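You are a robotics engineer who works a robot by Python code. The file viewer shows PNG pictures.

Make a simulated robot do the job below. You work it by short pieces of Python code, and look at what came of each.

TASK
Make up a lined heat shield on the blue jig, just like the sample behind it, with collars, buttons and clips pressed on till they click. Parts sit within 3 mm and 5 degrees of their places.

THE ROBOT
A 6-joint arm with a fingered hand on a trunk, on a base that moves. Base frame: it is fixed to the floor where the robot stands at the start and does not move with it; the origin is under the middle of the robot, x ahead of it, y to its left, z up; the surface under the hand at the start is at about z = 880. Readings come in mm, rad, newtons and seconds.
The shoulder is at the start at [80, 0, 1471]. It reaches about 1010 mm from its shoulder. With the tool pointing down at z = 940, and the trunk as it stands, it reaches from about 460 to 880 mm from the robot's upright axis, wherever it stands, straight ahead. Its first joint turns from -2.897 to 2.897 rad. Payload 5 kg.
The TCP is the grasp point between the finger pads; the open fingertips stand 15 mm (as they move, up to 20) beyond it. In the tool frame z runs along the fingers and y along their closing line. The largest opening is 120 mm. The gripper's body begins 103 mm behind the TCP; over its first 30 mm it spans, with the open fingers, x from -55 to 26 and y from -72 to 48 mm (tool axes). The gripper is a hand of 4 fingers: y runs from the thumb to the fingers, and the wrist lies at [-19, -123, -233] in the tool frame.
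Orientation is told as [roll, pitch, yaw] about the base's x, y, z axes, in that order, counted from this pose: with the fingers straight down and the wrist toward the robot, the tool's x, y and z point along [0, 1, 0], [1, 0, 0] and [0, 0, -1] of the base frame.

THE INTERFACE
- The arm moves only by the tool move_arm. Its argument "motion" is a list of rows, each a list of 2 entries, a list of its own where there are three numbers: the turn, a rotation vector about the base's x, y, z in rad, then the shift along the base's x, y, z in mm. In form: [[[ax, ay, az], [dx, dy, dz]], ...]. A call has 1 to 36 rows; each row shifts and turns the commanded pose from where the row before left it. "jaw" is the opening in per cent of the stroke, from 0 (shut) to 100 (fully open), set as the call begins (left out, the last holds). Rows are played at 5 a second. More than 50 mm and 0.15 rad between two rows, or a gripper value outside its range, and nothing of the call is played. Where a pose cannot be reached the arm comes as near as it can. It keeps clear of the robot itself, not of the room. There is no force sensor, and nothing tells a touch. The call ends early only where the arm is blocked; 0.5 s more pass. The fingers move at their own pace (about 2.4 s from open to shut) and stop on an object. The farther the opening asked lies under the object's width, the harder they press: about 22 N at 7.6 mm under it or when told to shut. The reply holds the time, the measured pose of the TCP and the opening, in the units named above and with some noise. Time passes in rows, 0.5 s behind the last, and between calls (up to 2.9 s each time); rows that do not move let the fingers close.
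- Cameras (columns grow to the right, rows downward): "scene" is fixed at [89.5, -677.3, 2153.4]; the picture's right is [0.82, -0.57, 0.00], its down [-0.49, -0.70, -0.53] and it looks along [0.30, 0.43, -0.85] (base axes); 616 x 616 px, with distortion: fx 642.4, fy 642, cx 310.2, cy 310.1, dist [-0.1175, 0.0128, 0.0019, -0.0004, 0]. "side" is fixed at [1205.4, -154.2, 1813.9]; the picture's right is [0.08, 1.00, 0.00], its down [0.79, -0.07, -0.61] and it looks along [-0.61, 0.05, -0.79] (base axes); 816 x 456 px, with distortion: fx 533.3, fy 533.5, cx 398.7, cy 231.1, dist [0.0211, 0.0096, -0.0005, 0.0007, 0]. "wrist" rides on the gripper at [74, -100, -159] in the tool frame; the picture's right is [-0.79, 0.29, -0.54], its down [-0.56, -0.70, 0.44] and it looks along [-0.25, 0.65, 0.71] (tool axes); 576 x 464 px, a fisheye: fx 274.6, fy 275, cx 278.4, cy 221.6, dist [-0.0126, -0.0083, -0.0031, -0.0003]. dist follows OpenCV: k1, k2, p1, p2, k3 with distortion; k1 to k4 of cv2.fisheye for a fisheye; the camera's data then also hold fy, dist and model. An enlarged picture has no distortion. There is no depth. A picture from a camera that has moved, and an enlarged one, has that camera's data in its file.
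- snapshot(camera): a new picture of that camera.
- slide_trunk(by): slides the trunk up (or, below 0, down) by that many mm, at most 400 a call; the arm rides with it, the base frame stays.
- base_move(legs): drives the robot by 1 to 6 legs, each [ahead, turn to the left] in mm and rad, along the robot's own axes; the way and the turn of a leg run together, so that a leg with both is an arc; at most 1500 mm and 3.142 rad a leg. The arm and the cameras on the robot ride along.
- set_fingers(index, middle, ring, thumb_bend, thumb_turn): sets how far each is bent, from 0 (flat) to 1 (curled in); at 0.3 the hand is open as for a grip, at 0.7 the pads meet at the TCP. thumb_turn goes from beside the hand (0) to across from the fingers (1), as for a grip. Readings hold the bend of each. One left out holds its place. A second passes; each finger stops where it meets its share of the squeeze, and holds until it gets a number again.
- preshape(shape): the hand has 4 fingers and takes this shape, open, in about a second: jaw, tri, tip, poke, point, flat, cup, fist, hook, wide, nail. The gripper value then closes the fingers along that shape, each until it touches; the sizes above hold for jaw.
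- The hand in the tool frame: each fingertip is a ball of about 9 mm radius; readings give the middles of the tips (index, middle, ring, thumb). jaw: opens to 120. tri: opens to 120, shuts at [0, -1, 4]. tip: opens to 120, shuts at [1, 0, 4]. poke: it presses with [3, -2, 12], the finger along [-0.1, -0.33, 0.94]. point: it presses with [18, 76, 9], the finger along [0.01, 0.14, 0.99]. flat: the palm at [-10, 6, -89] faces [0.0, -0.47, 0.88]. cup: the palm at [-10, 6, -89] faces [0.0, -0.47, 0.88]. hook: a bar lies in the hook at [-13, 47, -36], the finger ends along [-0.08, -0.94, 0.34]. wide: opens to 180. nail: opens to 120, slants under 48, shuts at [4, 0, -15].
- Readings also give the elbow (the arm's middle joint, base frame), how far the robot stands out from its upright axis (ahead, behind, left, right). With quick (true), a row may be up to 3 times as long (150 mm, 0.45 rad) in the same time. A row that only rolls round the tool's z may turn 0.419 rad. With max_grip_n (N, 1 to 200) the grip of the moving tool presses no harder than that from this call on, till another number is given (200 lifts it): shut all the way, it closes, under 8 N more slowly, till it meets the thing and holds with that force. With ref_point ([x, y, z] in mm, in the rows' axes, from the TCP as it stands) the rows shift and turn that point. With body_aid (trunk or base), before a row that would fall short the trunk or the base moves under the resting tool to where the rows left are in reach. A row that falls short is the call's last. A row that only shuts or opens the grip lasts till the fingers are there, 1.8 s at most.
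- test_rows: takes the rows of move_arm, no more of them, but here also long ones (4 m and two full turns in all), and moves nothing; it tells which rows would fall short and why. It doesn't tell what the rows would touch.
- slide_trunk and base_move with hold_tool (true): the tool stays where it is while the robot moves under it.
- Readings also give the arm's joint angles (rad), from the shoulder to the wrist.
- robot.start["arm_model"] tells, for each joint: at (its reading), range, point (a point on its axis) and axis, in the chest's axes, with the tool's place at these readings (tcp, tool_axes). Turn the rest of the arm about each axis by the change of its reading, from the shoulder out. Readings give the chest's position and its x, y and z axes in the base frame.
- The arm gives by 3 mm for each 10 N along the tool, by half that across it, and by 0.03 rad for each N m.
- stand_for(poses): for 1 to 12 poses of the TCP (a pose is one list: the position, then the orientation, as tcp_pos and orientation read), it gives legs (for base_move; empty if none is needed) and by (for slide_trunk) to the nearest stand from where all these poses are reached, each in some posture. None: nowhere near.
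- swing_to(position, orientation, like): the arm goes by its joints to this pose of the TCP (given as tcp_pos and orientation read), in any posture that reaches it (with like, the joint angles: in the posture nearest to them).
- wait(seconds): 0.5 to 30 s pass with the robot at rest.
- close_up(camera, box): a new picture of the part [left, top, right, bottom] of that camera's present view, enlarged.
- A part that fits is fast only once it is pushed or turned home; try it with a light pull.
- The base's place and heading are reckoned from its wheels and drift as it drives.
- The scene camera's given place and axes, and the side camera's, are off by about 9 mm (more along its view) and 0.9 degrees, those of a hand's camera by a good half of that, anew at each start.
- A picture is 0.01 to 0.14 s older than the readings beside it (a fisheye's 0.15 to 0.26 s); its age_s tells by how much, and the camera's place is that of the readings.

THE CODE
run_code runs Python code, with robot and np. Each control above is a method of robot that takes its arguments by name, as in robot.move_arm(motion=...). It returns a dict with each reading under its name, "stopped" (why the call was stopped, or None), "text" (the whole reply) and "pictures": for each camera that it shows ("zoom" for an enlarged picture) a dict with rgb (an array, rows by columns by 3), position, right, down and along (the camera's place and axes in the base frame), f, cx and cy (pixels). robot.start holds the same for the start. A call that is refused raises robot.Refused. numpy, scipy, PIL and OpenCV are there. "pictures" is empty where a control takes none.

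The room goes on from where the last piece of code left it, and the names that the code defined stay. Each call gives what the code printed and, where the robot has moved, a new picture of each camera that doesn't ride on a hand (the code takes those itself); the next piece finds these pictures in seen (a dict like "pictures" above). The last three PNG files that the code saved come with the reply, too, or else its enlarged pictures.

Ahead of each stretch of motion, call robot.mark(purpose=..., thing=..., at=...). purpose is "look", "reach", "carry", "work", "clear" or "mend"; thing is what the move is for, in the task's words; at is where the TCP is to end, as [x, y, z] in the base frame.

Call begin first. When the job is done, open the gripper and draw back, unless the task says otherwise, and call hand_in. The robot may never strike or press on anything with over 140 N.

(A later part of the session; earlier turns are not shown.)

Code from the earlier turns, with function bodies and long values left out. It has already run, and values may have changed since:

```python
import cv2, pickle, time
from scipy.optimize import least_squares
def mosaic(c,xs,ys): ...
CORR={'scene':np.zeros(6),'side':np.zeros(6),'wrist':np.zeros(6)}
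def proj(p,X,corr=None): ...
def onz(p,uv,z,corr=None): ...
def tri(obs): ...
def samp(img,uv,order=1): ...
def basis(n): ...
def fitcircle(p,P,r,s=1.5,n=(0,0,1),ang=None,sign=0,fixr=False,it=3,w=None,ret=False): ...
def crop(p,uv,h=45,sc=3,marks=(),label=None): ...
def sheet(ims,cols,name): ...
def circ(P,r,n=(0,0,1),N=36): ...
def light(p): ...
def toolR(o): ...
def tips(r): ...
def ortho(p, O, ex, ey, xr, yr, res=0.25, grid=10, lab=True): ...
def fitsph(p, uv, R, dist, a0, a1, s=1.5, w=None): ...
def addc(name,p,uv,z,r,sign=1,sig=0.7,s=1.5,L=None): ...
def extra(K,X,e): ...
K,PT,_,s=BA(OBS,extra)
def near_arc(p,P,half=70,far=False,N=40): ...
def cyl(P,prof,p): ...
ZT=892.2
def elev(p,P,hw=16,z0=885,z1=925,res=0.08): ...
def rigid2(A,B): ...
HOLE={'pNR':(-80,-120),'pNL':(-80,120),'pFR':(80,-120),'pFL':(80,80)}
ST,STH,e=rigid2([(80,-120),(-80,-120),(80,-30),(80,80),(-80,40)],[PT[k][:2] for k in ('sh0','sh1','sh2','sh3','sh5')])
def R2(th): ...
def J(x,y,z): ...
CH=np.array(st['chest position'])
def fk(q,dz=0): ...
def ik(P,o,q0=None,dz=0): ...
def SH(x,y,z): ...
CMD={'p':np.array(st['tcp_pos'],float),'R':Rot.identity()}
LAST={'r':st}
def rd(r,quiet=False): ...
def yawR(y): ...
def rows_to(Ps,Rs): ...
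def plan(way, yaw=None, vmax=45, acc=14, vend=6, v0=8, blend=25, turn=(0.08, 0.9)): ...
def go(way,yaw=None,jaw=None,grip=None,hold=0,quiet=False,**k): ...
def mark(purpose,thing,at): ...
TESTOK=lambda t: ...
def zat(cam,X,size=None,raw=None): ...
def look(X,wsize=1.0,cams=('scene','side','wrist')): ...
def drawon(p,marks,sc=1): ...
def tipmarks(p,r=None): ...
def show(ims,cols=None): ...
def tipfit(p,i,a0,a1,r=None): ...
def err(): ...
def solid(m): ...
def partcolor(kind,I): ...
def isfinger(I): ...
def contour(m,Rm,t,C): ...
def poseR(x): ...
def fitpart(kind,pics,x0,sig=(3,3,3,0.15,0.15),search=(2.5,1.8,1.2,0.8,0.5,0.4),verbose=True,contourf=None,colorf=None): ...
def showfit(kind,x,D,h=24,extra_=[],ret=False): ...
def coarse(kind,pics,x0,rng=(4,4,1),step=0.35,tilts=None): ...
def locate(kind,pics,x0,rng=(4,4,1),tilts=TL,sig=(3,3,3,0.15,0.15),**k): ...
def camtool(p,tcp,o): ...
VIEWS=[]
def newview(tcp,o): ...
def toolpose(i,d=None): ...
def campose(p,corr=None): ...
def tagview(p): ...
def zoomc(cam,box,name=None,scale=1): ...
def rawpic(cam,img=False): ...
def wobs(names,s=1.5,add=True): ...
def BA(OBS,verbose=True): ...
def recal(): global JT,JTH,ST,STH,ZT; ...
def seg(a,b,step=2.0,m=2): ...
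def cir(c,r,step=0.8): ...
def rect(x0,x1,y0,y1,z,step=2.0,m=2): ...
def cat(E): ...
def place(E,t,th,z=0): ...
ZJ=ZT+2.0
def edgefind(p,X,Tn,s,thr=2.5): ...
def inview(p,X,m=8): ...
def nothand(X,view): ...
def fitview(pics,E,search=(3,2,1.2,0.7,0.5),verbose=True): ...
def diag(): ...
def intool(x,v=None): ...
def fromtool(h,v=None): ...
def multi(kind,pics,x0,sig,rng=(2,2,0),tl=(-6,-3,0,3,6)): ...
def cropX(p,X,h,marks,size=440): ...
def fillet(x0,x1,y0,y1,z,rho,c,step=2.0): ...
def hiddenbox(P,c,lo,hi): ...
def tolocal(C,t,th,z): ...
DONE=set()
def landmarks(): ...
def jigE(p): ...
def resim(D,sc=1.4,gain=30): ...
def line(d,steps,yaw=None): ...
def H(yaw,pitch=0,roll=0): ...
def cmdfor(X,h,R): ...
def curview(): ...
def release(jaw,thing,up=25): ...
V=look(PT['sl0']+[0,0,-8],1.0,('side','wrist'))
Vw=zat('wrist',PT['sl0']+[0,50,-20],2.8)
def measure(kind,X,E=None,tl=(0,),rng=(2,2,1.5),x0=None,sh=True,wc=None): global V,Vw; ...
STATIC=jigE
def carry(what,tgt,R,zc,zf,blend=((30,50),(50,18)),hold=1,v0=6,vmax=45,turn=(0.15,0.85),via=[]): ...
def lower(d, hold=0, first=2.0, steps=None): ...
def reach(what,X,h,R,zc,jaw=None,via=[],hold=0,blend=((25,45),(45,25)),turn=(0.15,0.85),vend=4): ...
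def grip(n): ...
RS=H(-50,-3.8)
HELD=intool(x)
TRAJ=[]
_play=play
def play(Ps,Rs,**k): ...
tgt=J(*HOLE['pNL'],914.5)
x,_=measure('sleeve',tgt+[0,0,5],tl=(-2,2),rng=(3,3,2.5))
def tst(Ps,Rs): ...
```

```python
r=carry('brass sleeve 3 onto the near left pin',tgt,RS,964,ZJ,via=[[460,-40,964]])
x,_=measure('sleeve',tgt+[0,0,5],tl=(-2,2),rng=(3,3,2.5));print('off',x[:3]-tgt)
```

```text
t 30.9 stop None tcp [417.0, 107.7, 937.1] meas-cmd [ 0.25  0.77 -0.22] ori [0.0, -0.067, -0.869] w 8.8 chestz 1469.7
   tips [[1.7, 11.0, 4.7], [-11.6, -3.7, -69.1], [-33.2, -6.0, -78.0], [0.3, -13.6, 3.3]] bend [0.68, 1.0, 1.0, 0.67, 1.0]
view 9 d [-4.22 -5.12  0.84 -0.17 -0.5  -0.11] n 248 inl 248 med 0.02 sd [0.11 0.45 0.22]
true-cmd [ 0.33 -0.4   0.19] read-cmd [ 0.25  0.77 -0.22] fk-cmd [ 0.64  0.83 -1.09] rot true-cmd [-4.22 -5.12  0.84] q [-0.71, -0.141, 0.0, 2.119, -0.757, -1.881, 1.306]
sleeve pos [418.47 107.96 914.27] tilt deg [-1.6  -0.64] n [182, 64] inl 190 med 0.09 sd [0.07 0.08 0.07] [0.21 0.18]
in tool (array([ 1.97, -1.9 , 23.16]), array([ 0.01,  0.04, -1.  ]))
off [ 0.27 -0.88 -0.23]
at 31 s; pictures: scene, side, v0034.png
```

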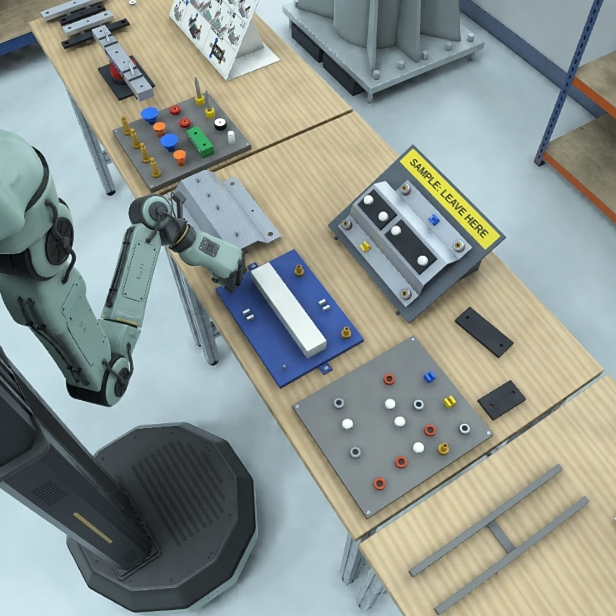

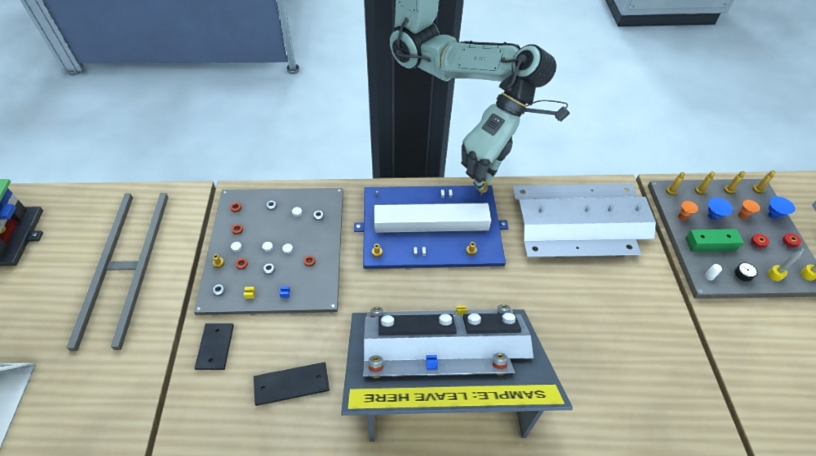

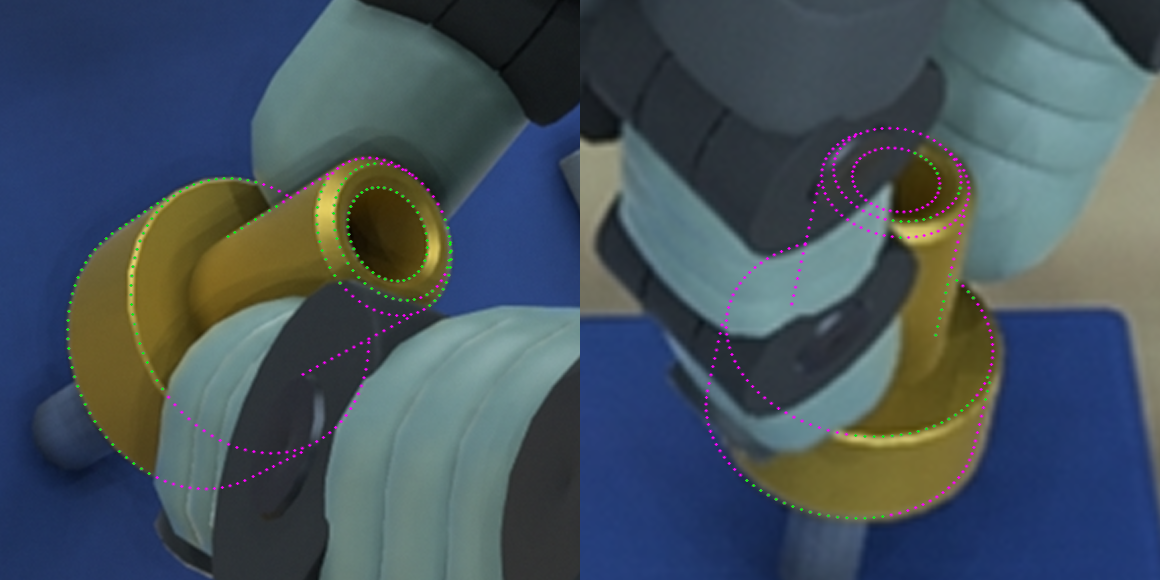

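```python
U6=np.r_[[1e-3]*3,1,1,1]
def fitview(pics,E,search=(3,2,1.2,0.7,0.5),verbose=True):
    v=pics[0]['view'];x=VIEWS[v]['d']/U6;X,Tn=E;sig=np.array([4,4,4,1.5,1.5,1.5])
    for s in search:
        D=[]
        for p in pics:
            m=inview(p,X)&nothand(X,v)
            if m.sum()<3: continue
            q,nn,ppm,ok=edgefind(p,X[m],Tn[m],s);D.append((p,X[m][ok],q[ok],nn[ok],ppm[ok]))
        f=lambda x:np.concatenate([((proj(p,P,np.r_[CORR['wrist'],x*U6])-q)*nn).sum(1)/ppm/0.15 for p,P,q,nn,ppm in D])
        for _ in range(4):
            r0=f(x);w=0.25/np.sqrt(1+(r0/max(1,s*2))**2);so=least_squares(lambda x:np.r_[f(x)*w,x/sig],x,max_nfev=4);x=so.x
        VIEWS[v]['d']=x*U6
    r0=f(x)*0.15;cov=np.linalg.inv(so.jac.T@so.jac);VIEWS[v]['d0']=x.copy();VIEWS[v]['cov']=cov+np.diag([0,0,0,.1,.1,.1])**2
    if verbose: print('view',v,'d',x,'n',len(r0),'inl',int((np.abs(r0)<0.25).sum()),'med',round(float(np.median(np.abs(r0))),2),'sd',np.sqrt(np.diag(cov))[3:])
    return D
def joint(kind,pics,x,sig=(3,3,3,.15,.15,.15),search=(1.0,0.7,0.5,0.4),verbose=True):
    v=[p['view'] for p in pics if p['cam']=='wrist'][0];vw=VIEWS[v];L=np.linalg.cholesky(np.linalg.inv(vw['cov'])).T;n=len(x);x0=np.array(x);sig=np.array(sig[:n]);z=np.r_[x,vw['d']/U6]
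    for s in search:
        _,D=fitpart(kind,pics,z[:n],sig=[1e-4]*n,search=(s,),verbose=False)
        def f(z):
            Rm=poseR(z[:n]);return np.concatenate([((proj(p,P@Rm.T+z[:3],np.r_[CORR['wrist'],z[n:]*U6] if p['cam']=='wrist' else None)-q)*nn).sum(1)/ppm/0.15 for p,P,q,nn,ppm in D])
        for _ in range(3):
            r0=f(z);w=0.5/np.sqrt(1+(r0/max(1,s*2.5))**2);so=least_squares(lambda z:np.r_[f(z)*w,(z[:n]-x0)/sig,L@(z[n:]-vw['d0'])],z,max_nfev=4);z=so.x
        vw['d']=z[n:]*U6
    r0=f(z)*0.15;cov=np.linalg.inv(so.jac.T@so.jac)
    if verbose: print(kind,'pos',z[:3],'tilt',np.degrees(z[3:n]),'n',[len(d[1]) for d in D],'inl',int((np.abs(r0)<0.2).sum()),'med',round(float(np.median(np.abs(r0))),2),'sd',np.sqrt(np.diag(cov))[:3],'view moved',(z[n:]-vw['d0'])[3:])
    return z[:n],D
def solvepart(kind,pics,x0,rng=(2.5,2.5,2),tl=(-3,0,3)):
    # each view alone, then crossed, then all together
    pw=[p for p in pics if p['cam']=='wrist'][0];n=len(x0);sg=(3,3,0.2,.15,.15,.15)[:n]
    import io,contextlib
    with contextlib.redirect_stdout(io.StringIO()):
        xa,_=multi(kind,[pw],x0,sg,rng=(rng[0]+1,rng[1]+1,0),tl=tl)
    C=campose(pw)[1];u=(C-xa[:3])/(C[2]-xa[2]);best=None
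    oth=[p for p in pics if p is not pw]
    for dz in np.arange(-rng[2],rng[2]+.01,0.5):
        xx=xa.copy();xx[:3]+=u*dz;xc=coarse(kind,oth,xx,(0.7,0.7,0));_,D=fitpart(kind,oth,xc,sig=[0.3,0.3,1e-3]+[1e-3]*(n-3),search=(0.4,),verbose=False);Rm=poseR(_)
        r0=np.concatenate([((proj(p,P@Rm.T+_[:3])-q)*nn).sum(1)/ppm for p,P,q,nn,ppm in D]);s=np.exp(-0.5*(r0/0.15)**2).sum()-8*np.sum((_[:2]-xx[:2])**2)-0.5*dz**2
        if best is None or s>best[0]: best=(s,(xx+_)/2)
    return joint(kind,pics,best[1])
def measure(kind,X,E=None,tl=(-3,0,3),rng=(2,2,2.5),x0=None,sh=True,wc=None,cams=('side','wrist')):
    global V,Vw
    V=look(X,1.0,cams);Rt,t=toolpose(curview());Vw=zat('wrist',np.r_[X[:2],900]+Rt@[45,-15,0] if wc is None else wc,2.8)
    fitview([Vw,V['wrist']],(E or STATIC)(Vw))
    x0=fromtool(HELD) if x0 is None else x0
    x,D=solvepart(kind,[V[c] for c in cams[::-1]],x0,rng,tl);diag()
    ims=showfit(kind,x,D,ret=True)
    if sh: show(ims)
    print('in tool',intool(x));return x,ims
t=time.time();fitview([Vw,V['wrist']],jigE(Vw));x,D=solvepart('sleeve',[V['wrist'],V['side']],fromtool(HELD));print(time.time()-t);showfit('sleeve',x,D);print('off',x[:3]-tgt)
HELD=intool(x);d=tgt-x[:3]
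assert np.hypot(*d[:2])<1.5
r=lower([d[0],d[1],ZJ+0.4-x[2]],hold=1)
x,_=measure('sleeve',J(-80,120,910));print('off',x[:3]-J(-80,120,ZJ))
```

```text
view 9 d [-4.45 -5.57  0.55 -0.19 -0.38 -0.15] n 248 inl 248 med 0.02 sd [0.13 0.53 0.26]
sleeve pos [418.61 108.74 914.03] tilt [-1.37 -0.81] n [183, 114] inl 239 med 0.09 sd [0.13 0.08 0.16] view moved [0.05 0.8  0.06]
2.910127878189087
off [ 0.41 -0.1  -0.47]
t 32.2 stop None tcp [416.5, 108.4, 917.8] meas-cmd [ 0.16  1.37 -0.07] ori [0.0, -0.067, -0.869] w 8.8 chestz 1469.7
   tips [[1.7, 11.0, 4.7], [-11.6, -3.7, -69.1], [-33.2, -6.0, -78.0], [0.3, -13.6, 3.3]] bend [0.68, 1.0, 1.0, 0.67, 1.0]
view 10 d [-0.26 -2.19  0.89 -0.35  0.14  1.35] n 390 inl 373 med 0.05 sd [0.16 0.45 0.26]
sleeve pos [418.1  108.52 895.12] tilt [-1.5  -0.12] n [181, 98] inl 224 med 0.1 sd [0.14 0.11 0.16] view moved [ 0.26  0.66 -0.1 ]
true-cmd [0.41 0.9  1.54] read-cmd [ 0.16  1.37 -0.07] fk-cmd [ 0.1   0.92 -0.58] rot true-cmd [-1.13 -2.03 -0.57] q [-0.712, -0.155, 0.0, 2.075, -0.745, -1.84, 1.347]
in tool (array([ 1.4 , -1.25, 24.27]), array([ 0.02,  0.05, -1.  ]))
off [-0.1  -0.33  0.94]
at 32 s; pictures: scene, side, v0035.png, v0036.png
```

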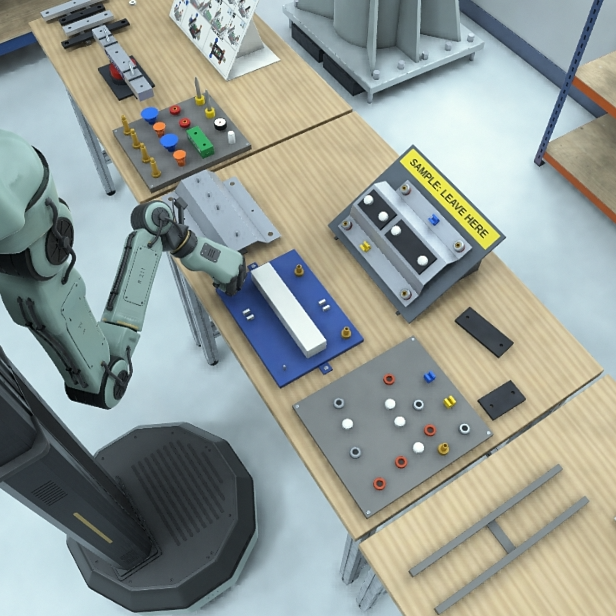

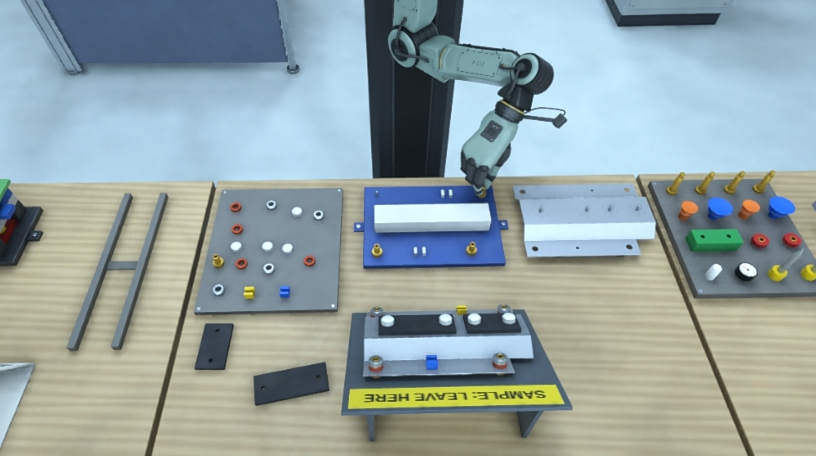

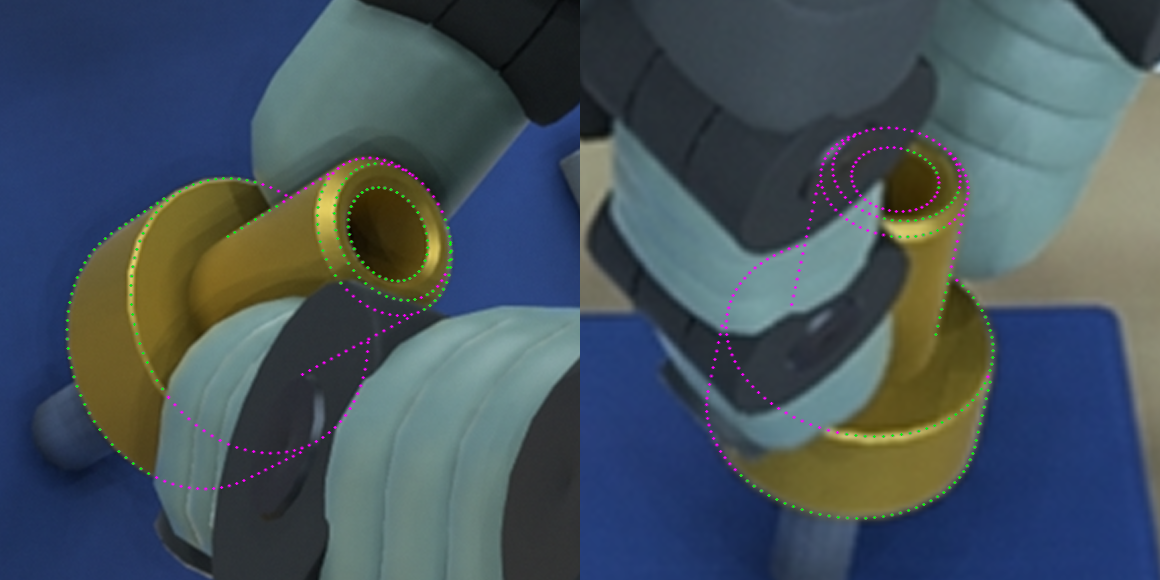

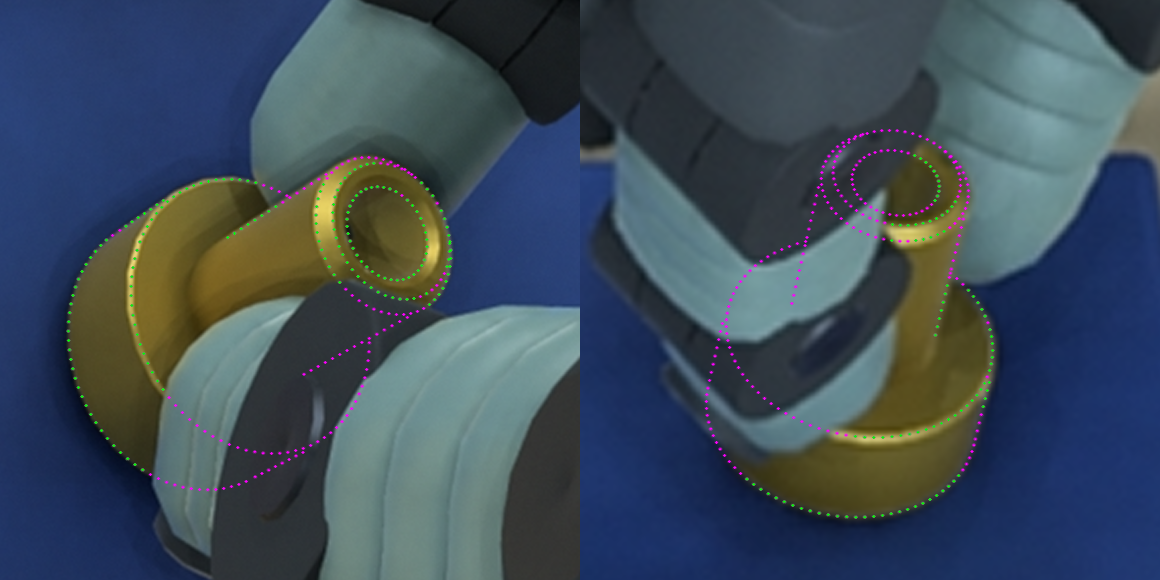

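```python
release(20,'brass sleeve 3');DONE.add('pNL')
RS2=H(-80,-3.6)
reach('brass sleeve 4',np.r_[PT['sl3'][:2],ZT+22],[1.0,-0.5,3.9],RS2,968,via=[[475,-60,968]],turn=(0.35,0.9));grip(7)
x,i1=measure('sleeve',PT['sl3']-[0,0,8],x0=np.r_[PT['sl3'][:2],ZT,0,0],rng=(2.5,2.5,1));HELD=intool(x)
```

```text
t 39.3 stop None tcp [563.9, -470.8, 916.9] meas-cmd [ 1.09 -0.21 -0.9 ] ori [0.0, -0.062, -1.395] w 7.7 chestz 1469.7
   tips [[2.4, 11.1, 5.2], [-10.4, -4.5, -62.2], [-33.3, -8.1, -71.1], [0.6, -14.4, 3.3]] bend [0.68, 0.96, 0.98, 0.66, 1.0]
view 11 d [ 0.07  1.31  1.83  0.22  0.22 -0.24] n 88 inl 76 med 0.07 sd [0.37 0.96 1.09]
sleeve pos [ 563.46 -469.93  892.41] tilt [-0.33 -0.58] n [167, 193] inl 278 med 0.11 sd [0.22 0.13 0.36] view moved [ 0.04 -0.13  0.09]
true-cmd [0.76 0.19 0.15] read-cmd [ 1.09 -0.21 -0.9 ] fk-cmd [ 0.3   0.59 -0.86] rot true-cmd [2.05 3.23 1.72] q [0.654, 0.456, 0.0, 1.288, -0.487, -1.222, 0.785]
in tool (array([ 0.05, -2.02, 25.47]), array([-0.01,  0.05, -1.  ]))
at 39 s; pictures: scene, side, v0037.png
```

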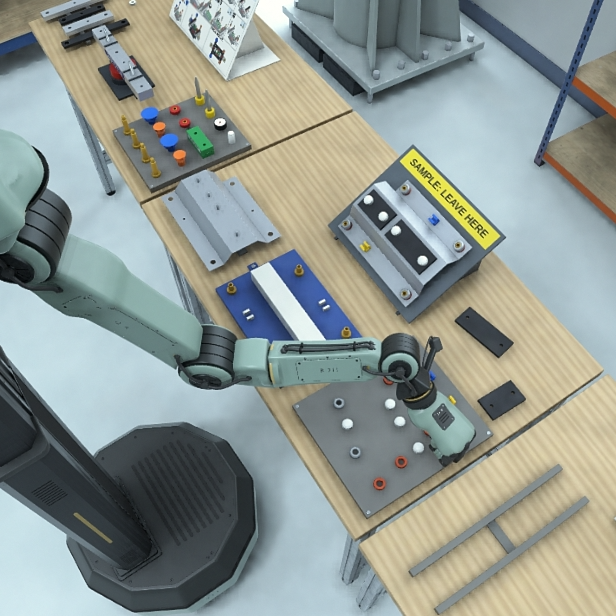

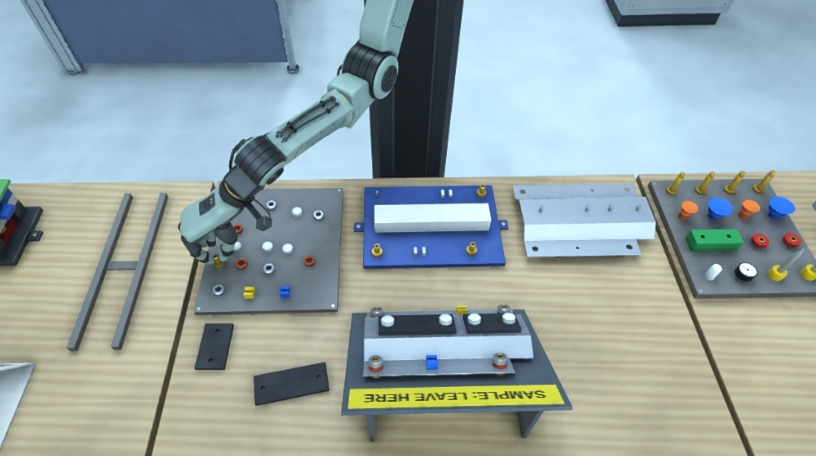

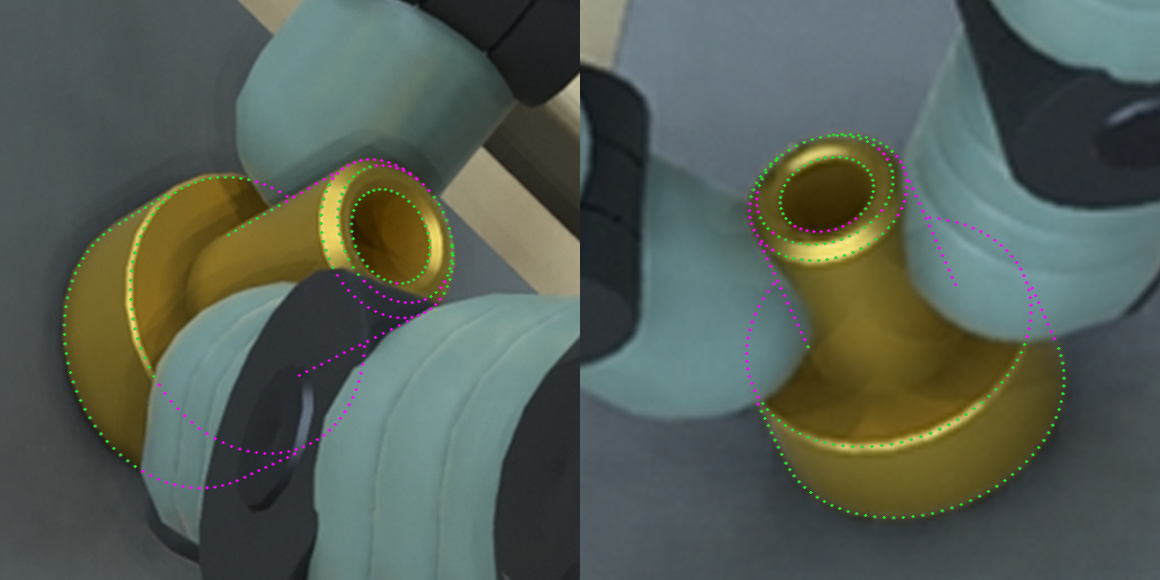

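```python
tgt=J(*HOLE['pNR'],914.5)
r=carry('brass sleeve 4 onto the near right pin',tgt,RS2,958,ZJ,blend=((25,50),(45,14)))
x,_=measure('sleeve',tgt+[0,0,5]);print('off',x[:3]-tgt)
```

```text
t 42.5 stop None tcp [404.3, -132.1, 940.0] meas-cmd [-0.02 -0.8   0.25] ori [0.001, -0.064, -1.394] w 4.5 chestz 1469.7
   tips [[2.4, 11.1, 5.2], [-10.6, -3.5, -70.0], [-33.0, -5.7, -77.6], [-0.2, -14.2, 2.6]] bend [0.67, 1.0, 1.0, 0.67, 1.0]
view 12 d [-5.52 -2.11  0.8  -0.37 -0.83  2.46] n 504 inl 478 med 0.05 sd [0.1  0.07 0.1 ]
sleeve pos [ 404.51 -131.04  915.23] tilt [ 1.72 -0.28] n [157, 103] inl 166 med 0.16 sd [0.15 0.12 0.18] view moved [ 0.24  0.15 -0.24]
true-cmd [ 0.38 -0.58  2.51] read-cmd [-0.02 -0.8   0.25] fk-cmd [ 0.61 -0.78  0.55] rot true-cmd [-5.64 -2.15  0.86] q [-0.002, -0.204, 0.0, 2.189, -0.716, -1.773, 1.171]
in tool (array([-0.07, -2.71, 26.91]), array([-0.01,  0.1 , -1.  ]))
off [-0.29 -0.26  0.73]
at 43 s; pictures: scene, side, v0038.png
```

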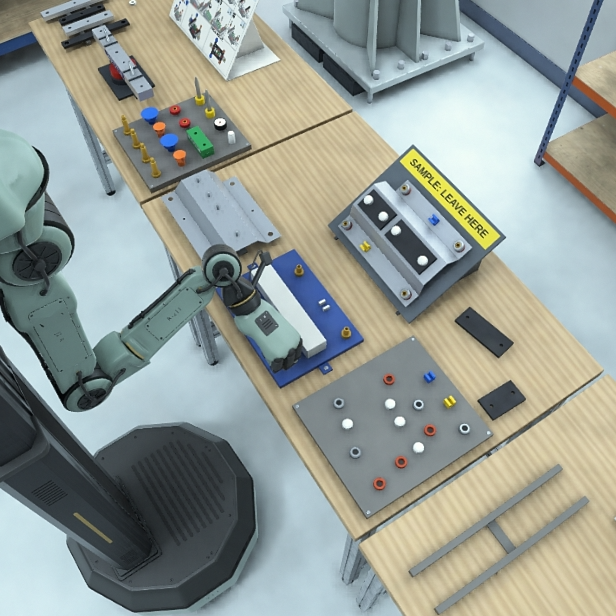

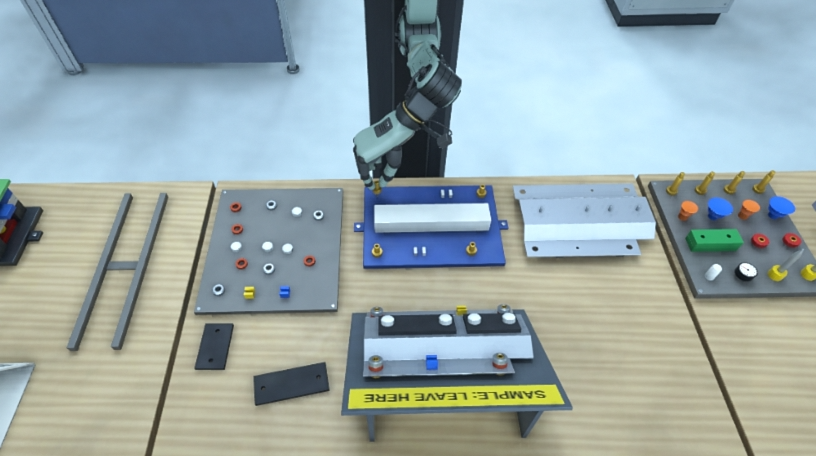

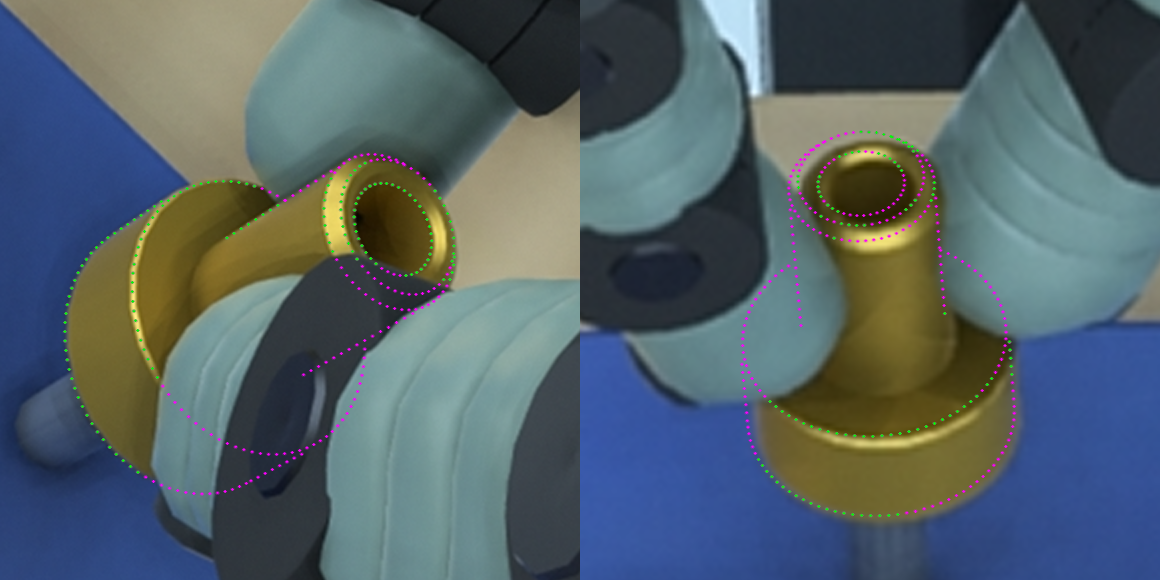

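```python
HELD=intool(x)
r=lower([0.2,-0.1,-19.6],hold=3)
x,_=measure('sleeve',J(-80,-120,910));print('off',x[:3]-J(-80,-120,ZJ))
```

```text
t 44.2 stop None tcp [405.6, -132.2, 920.9] meas-cmd [ 1.08 -0.8   0.75] ori [-0.001, -0.063, -1.395] w 3.6 chestz 1469.7
   tips [[2.4, 11.1, 5.2], [-10.6, -3.5, -70.0], [-33.0, -5.7, -77.6], [-0.2, -15.4, 4.2]] bend [0.67, 1.0, 1.0, 0.68, 1.0]
view 13 d [-1.13 -0.02  1.94  0.05 -0.77  0.59] n 361 inl 354 med 0.05 sd [0.09 0.17 0.13]
sleeve pos [ 404.65 -130.81  895.18] tilt [0.4  1.26] n [153, 164] inl 214 med 0.11 sd [0.16 0.09 0.2 ] view moved [ 0.12  0.01 -0.14]
true-cmd [ 0.66 -0.66  0.75] read-cmd [ 1.08 -0.8   0.75] fk-cmd [ 0.23 -0.28 -0.24] rot true-cmd [-1.28 -0.12  2.09] q [-0.002, -0.218, 0.0, 2.14, -0.707, -1.726, 1.21]
in tool (array([-0.3 , -2.97, 25.58]), array([ 0.02,  0.07, -1.  ]))
off [-0.15 -0.03  1.  ]
at 44 s; pictures: scene, side, v0039.png
```

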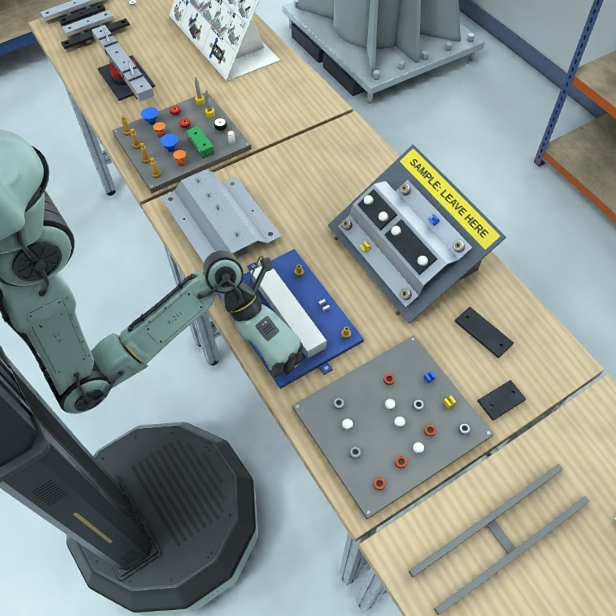

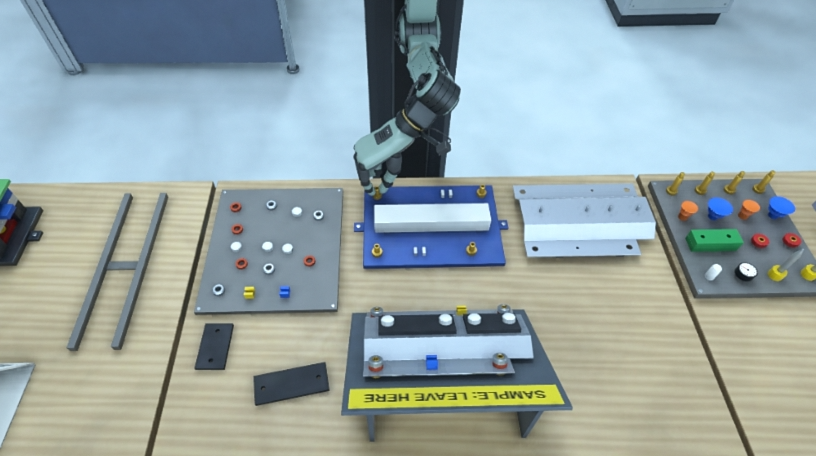

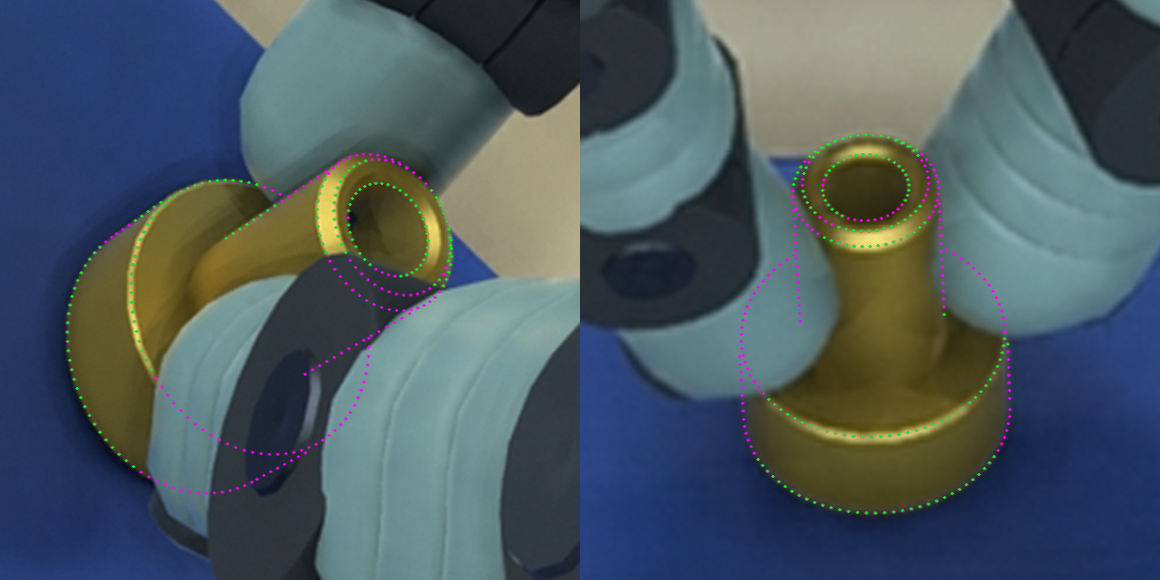

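```python
SHP=dict(t=1.5,h=25.3,a=35.0,b=60.0)
def shieldE(c,step=3.0,holes=True,crease=True):
    t,h,a,b=SHP['t'],SHP['h'],SHP['a'],SHP['b'];E=[]
    def sil(p0,p1,out,dn=(0,0,-1)):
        P,T_=seg(p0,p1,step);near=((c-P)@np.array(out,float))>0;E.append((P+near[:,None]*t*np.array(dn,float),T_))
    sil((-100,-140,0),(-100,140,0),(-1,0,0));sil((100,-140,0),(100,100,0),(1,0,0));sil((b,100,0),(100,100,0),(0,1,0));sil((b,100,0),(b,140,0),(1,0,-1),(-.7,0,-.7))
    for s in(-1,1):
        sil((-100,140*s,0),(-b,140*s,0),(0,s,0));sil((-a,140*s,h),(a,140*s,h),(0,s,0))
        sil((-b,140*s,0),(-a,140*s,h),(0,s,0),(.7,0,-.7));sil((b,140*s,0),(a,140*s,h),(0,s,0),(-.7,0,-.7))
    sil((b,-140,0),(100,-140,0),(0,-1,0))
    if crease:
        for x_,z_,y1 in((-a,h,140),(a,h,140),(-b,0,140),(b,0,100)): E.append(seg((x_,-140,z_),(x_,y1,z_),step*2))
    if holes:
        for (x_,y_),r in [(HOLE[k],6.75) for k in HOLE if k not in COVERED]+[(v,3.4) for k,v in CLIPH.items() if k not in COVERED]:
            P,T_=cir((x_,y_,0),r,0.9);far=((P-[x_,y_,0])*(c-P)).sum(1)<0;E.append((P-far[:,None]*np.array([0,0,t]),T_))
    P,T_=cat(E)
    # hidden by the hat?
    Q=P[:,None]+((c-P)/np.linalg.norm(c-P,axis=1,keepdims=True))[:,None]*np.arange(3,120,2.)[None,:,None]
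    top=np.clip((b-np.abs(Q[...,0]))/(b-a),0,1)*h;hid=((np.abs(Q[...,1])<139)&(np.abs(Q[...,0])<b)&(Q[...,2]<top-0.5)).any(1)
    return P[~hid],T_[~hid]
COVERED=set();CLIPH={'clB':(80,-30),'clY':(-80,40)}
def fitrigid(Ef,pics,x0,search=(3,2,1.2,0.7,0.5),sig=(5,5,5,.1,.1,.1),verbose=True):
    x=np.array(x0,float);x0=x.copy();sig=np.array(sig)
    for s in search:
        D=[];Rm=poseR(x)
        for p in pics:
            P,T_=Ef(Rm.T@(campose(p)[1]-x[:3]));X=P@Rm.T+x[:3];m=inview(p,X)
            if p['cam']=='wrist': m&=nothand(X,p['view'])
            if m.sum()<3: continue
            q,nn,ppm,ok=edgefind(p,X[m],T_[m]@Rm.T,s);I=samp(p['rgb'],q[:,None]+nn[:,None]*ppm[:,None,None]*np.array([-0.8,0.8])[None,:,None]);ok&=~isfinger(I).any(1)
            D.append((p,P[m][ok],q[ok],nn[ok],ppm[ok]))
        def f(x):
            Rm=poseR(x);return np.concatenate([((proj(p,P@Rm.T+x[:3])-q)*nn).sum(1)/ppm/0.15 for p,P,q,nn,ppm in D])
        for _ in range(4):
            r0=f(x);w=0.3/np.sqrt(1+(r0/max(1,s*2))**2);so=least_squares(lambda x:np.r_[f(x)*w,(x-x0)/sig],x,max_nfev=4);x=so.x
    r0=f(x)*0.15;cov=np.linalg.inv(so.jac.T@so.jac)
    if verbose: print('pose',x[:3],np.degrees(x[3:]),'n',[len(d[1]) for d in D],'inl',int((np.abs(r0)<0.25).sum()),'med',round(float(np.median(np.abs(r0))),2),'sd',np.sqrt(np.diag(cov))[:3],np.degrees(np.sqrt(np.diag(cov))[3:]))
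    return x,[(p,P@poseR(x).T+x[:3],q,nn,ppm) for p,P,q,nn,ppm in D]
def shieldpics(c0):
    return [zat('scene',c0+[0,dy,10],1.15) for dy in(-75,75)]+[zat('side',c0+[0,0,10],1.25)]
c0=SH(0,0,902);pp=shieldpics(c0)
xs0,D=fitrigid(shieldE,pp,np.r_[c0,0,0,STH]);print(c0,np.degrees(STH))
show(resim(D[:2],1.4));show(resim(D[2:],2))
RH=H(50,-4)
Ps,Rs=plan([[CMD['p'][0],CMD['p'][1],975],[540,-40,985],[510,318,985],[510,318,941]],RH,blend=[(25,45),(80,80),(45,25)],turn=(0.12,0.9));print(len(Ps),tst(Ps,Rs))
print(tst(Ps[-6:]+[] if False else [np.array([540,0,985.]),np.array([510,318,972.]),np.array([491,-16,972.]),np.array([491,-16,942.])],[RH]*4),ik(np.array([491,-16,972.]),RH.as_euler('xyz'))[0])
```

```text
pose [509.85 319.21 902.31] [-0.08 -0.19 -3.16] n [443, 427, 680] inl 1070 med 0.15 sd [0.02 0.05 0.04] [0.02 0.03 0.02]
[509.93 318.93 902.  ] -3.2127176395361072
23 every row is in reach
every row is in reach [ 0.38  0.02  0.    2.06  0.69 -1.76 -1.  ]
at 44 s; pictures: scene, side, v0040.png, v0041.png
```

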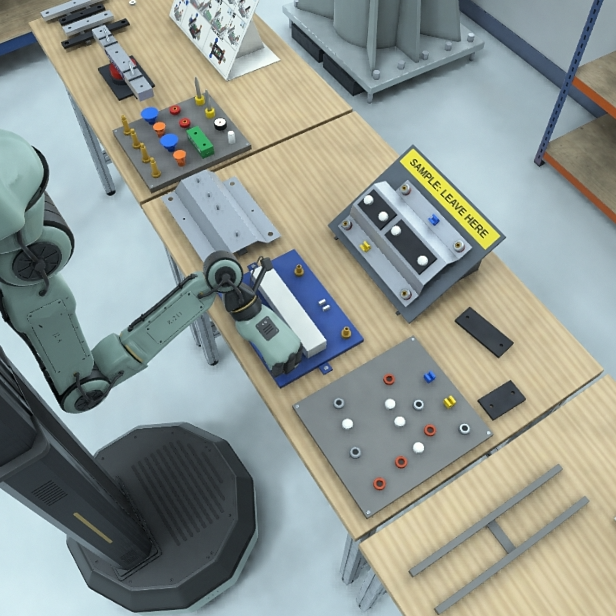

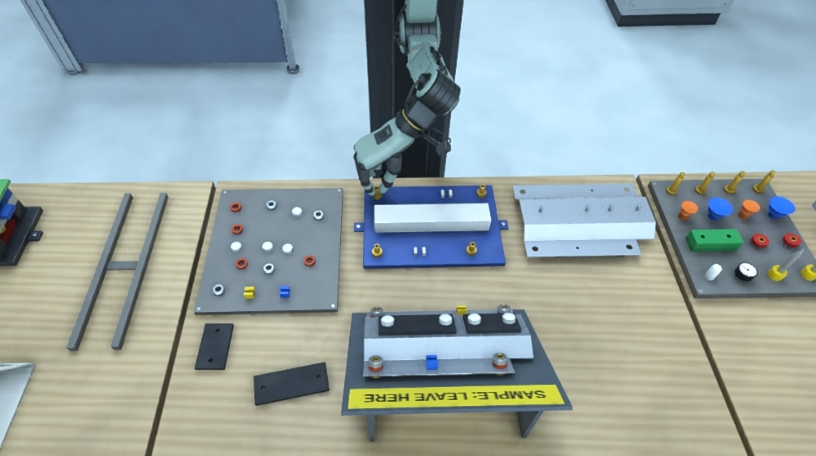

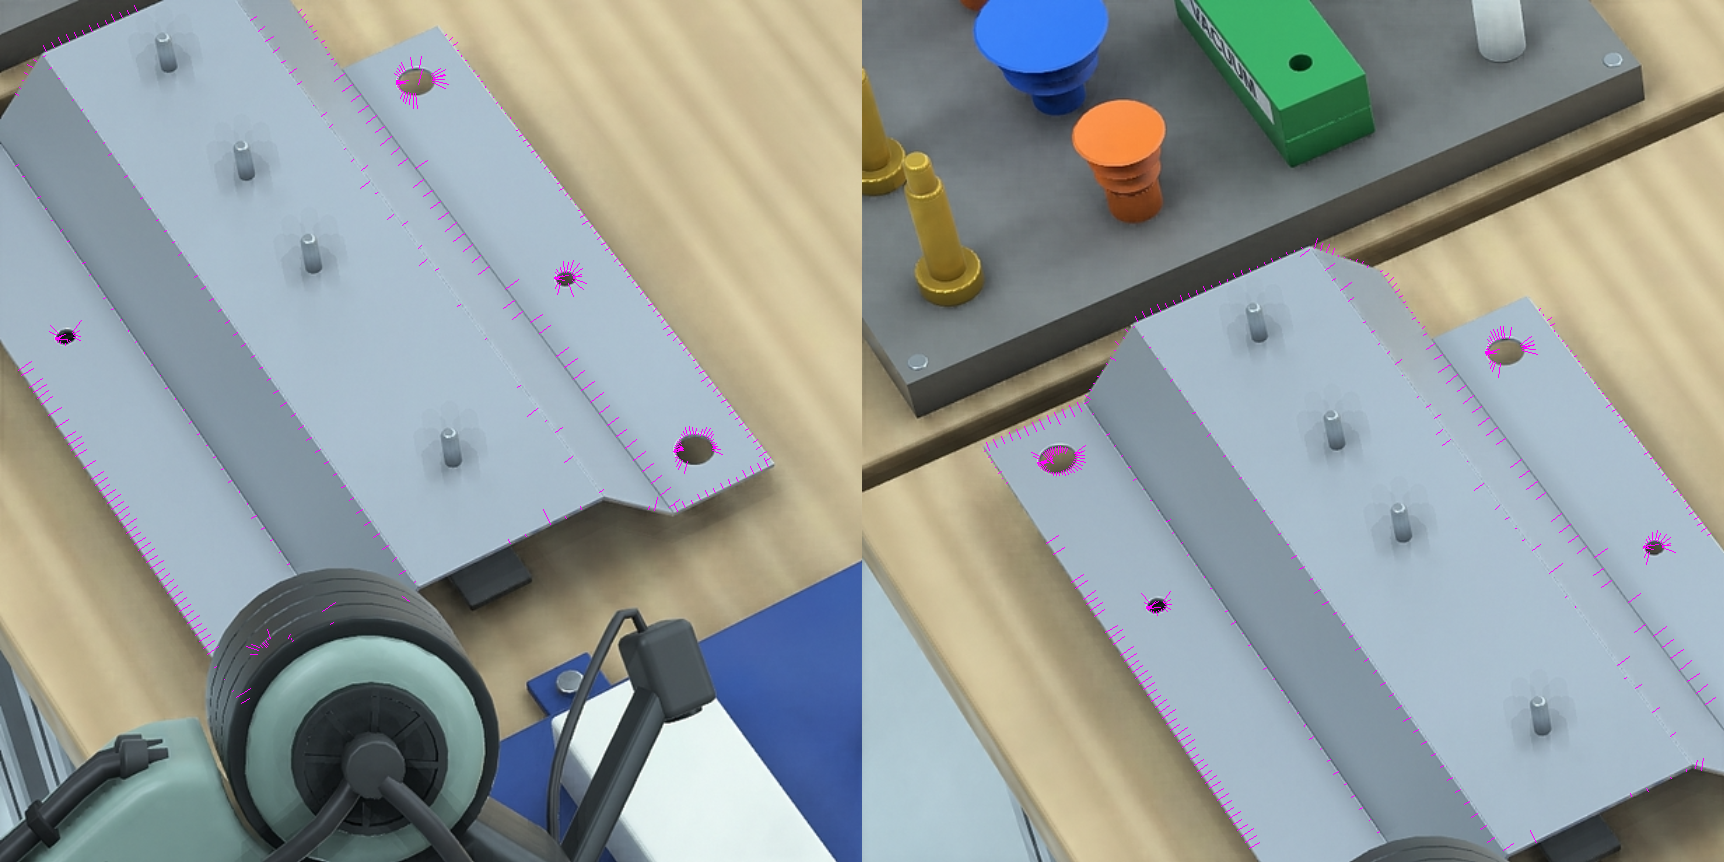

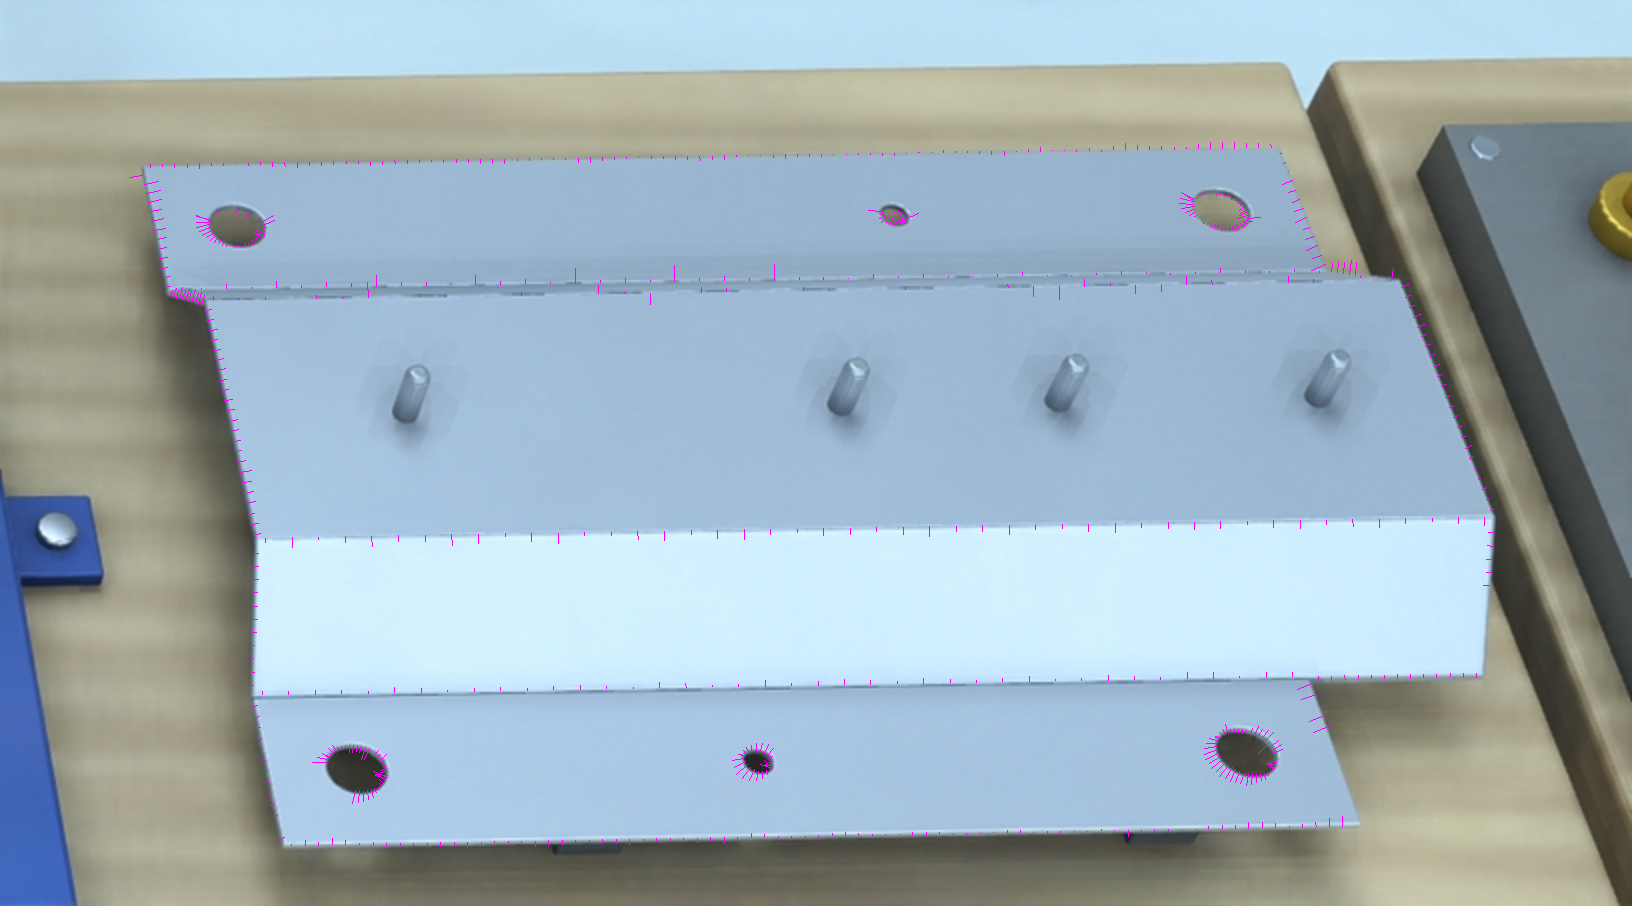

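```python
best=None
for t_ in (0.7,1.0,1.3):
    for h_ in (24.8,25.1,25.4):
        SHP.update(t=t_,h=h_);xx,D=fitrigid(shieldE,pp,xs0,search=(0.8,0.5),verbose=False)
        r0=np.concatenate([((proj(p,P)-q)*nn).sum(1)/ppm for p,P,q,nn,ppm in D]);s=np.exp(-0.5*(r0/0.15)**2).sum();print(t_,h_,round(s),xx[:3],np.degrees(xx[3:]))
        if best is None or s>best[0]: best=(s,t_,h_,xx)
SHP.update(t=best[1],h=best[2]);xs0=best[3]
release(18,'brass sleeve 4');DONE.add('pNR')
STUD=xs0[:3]+[0,0,0];STUD[2]=943.3
T=cmdfor(np.r_[STUD[:2],952],[0.9,-0.7,4.0],RH);mark('reach','heat shield by its middle stud',T-[0,0,14.5]);p0=CMD['p']
r=go([[p0[0],p0[1],975],[535,-20,980],[T[0],T[1],980],T],RH,blend=[(25,45),(80,80),(45,20)],turn=(0.1,0.9),vend=3,hold=3)
def shE(xs): 
    def E(p):
        Rm=poseR(xs);P,T_=shieldE(Rm.T@(campose(p)[1]-xs[:3]),2.0);return P@Rm.T+xs[:3],T_@Rm.T
    return E
V=look(STUD,1.0,('side','wrist'));Vw=zat('wrist',STUD+toolpose(curview())[0]@[40,-10,20],2.8)
D=fitview([Vw,V['wrist']],shE(xs0)(Vw));diag();show(resim(D))
def tipsw(v=None,r=None):
    Rt,t=toolpose(curview() if v is None else v);return t+np.array((r or LAST['r'])['fingertips'])@Rt.T
def tipmarks(p,r=None):
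    t=tipsw();C=campose(p)[1];return [(circ(t[0],8.65,t[0]-C),(255,0,0)),(circ(t[3],9.8,t[3]-C),(255,0,0))]
show([cropX(p,STUD+[0,0,4],40,tipmarks(p)+[(circ(STUD,1.5),(0,255,0))],700) for p in V.values()]);print(tipsw()[[0,3]],STUD)
```

```text
0.7 24.8 845 [509.9  319.03 902.19] [-0.03 -0.04 -3.19]
0.7 25.1 865 [509.9  319.09 902.18] [-0.   -0.05 -3.19]
0.7 25.4 896 [509.92 319.12 902.15] [-0.01 -0.02 -3.19]
1.0 24.8 802 [509.88 319.14 902.25] [-0.03 -0.12 -3.2 ]
1.0 25.1 845 [509.87 319.19 902.21] [-0.01 -0.11 -3.2 ]
1.0 25.4 870 [509.89 319.18 902.17] [-0.02 -0.09 -3.19]
1.3 24.8 796 [509.86 319.16 902.31] [-0.06 -0.18 -3.18]
1.3 25.1 838 [509.85 319.25 902.26] [-0.06 -0.17 -3.19]
1.3 25.4 855 [509.85 319.21 902.21] [-0.05 -0.16 -3.18]
t 51.1 stop None tcp [510.1, 318.6, 953.9] meas-cmd [-0.28 -0.16 -1.84] ori [-0.002, -0.067, 0.873] w 23.0 chestz 1469.7
   tips [[1.1, 19.6, 4.6], [-11.9, -4.7, -56.2], [-32.8, -8.0, -66.3], [-0.5, -21.1, 2.6]] bend [0.62, 0.93, 0.95, 0.63, 1.0]
view 14 d [-5.3  -0.99 -0.68 -0.32  0.11 -1.72] n 679 inl 419 med 0.19 sd [0.07 0.13 0.09]
true-cmd [ 0.18  0.21 -1.42] read-cmd [-0.28 -0.16 -1.84] fk-cmd [-0.6  -0.36 -2.6 ] rot true-cmd [-5.3  -0.99 -0.68] q [-0.513, 0.113, 0.0, 1.892, 0.237, -1.332, -0.335]
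[[522.5  334.87 951.02]
 [497.52 302.65 950.32]] [509.92 319.12 943.3 ]
at 51 s; pictures: scene, side, v0042.png, v0043.png
```

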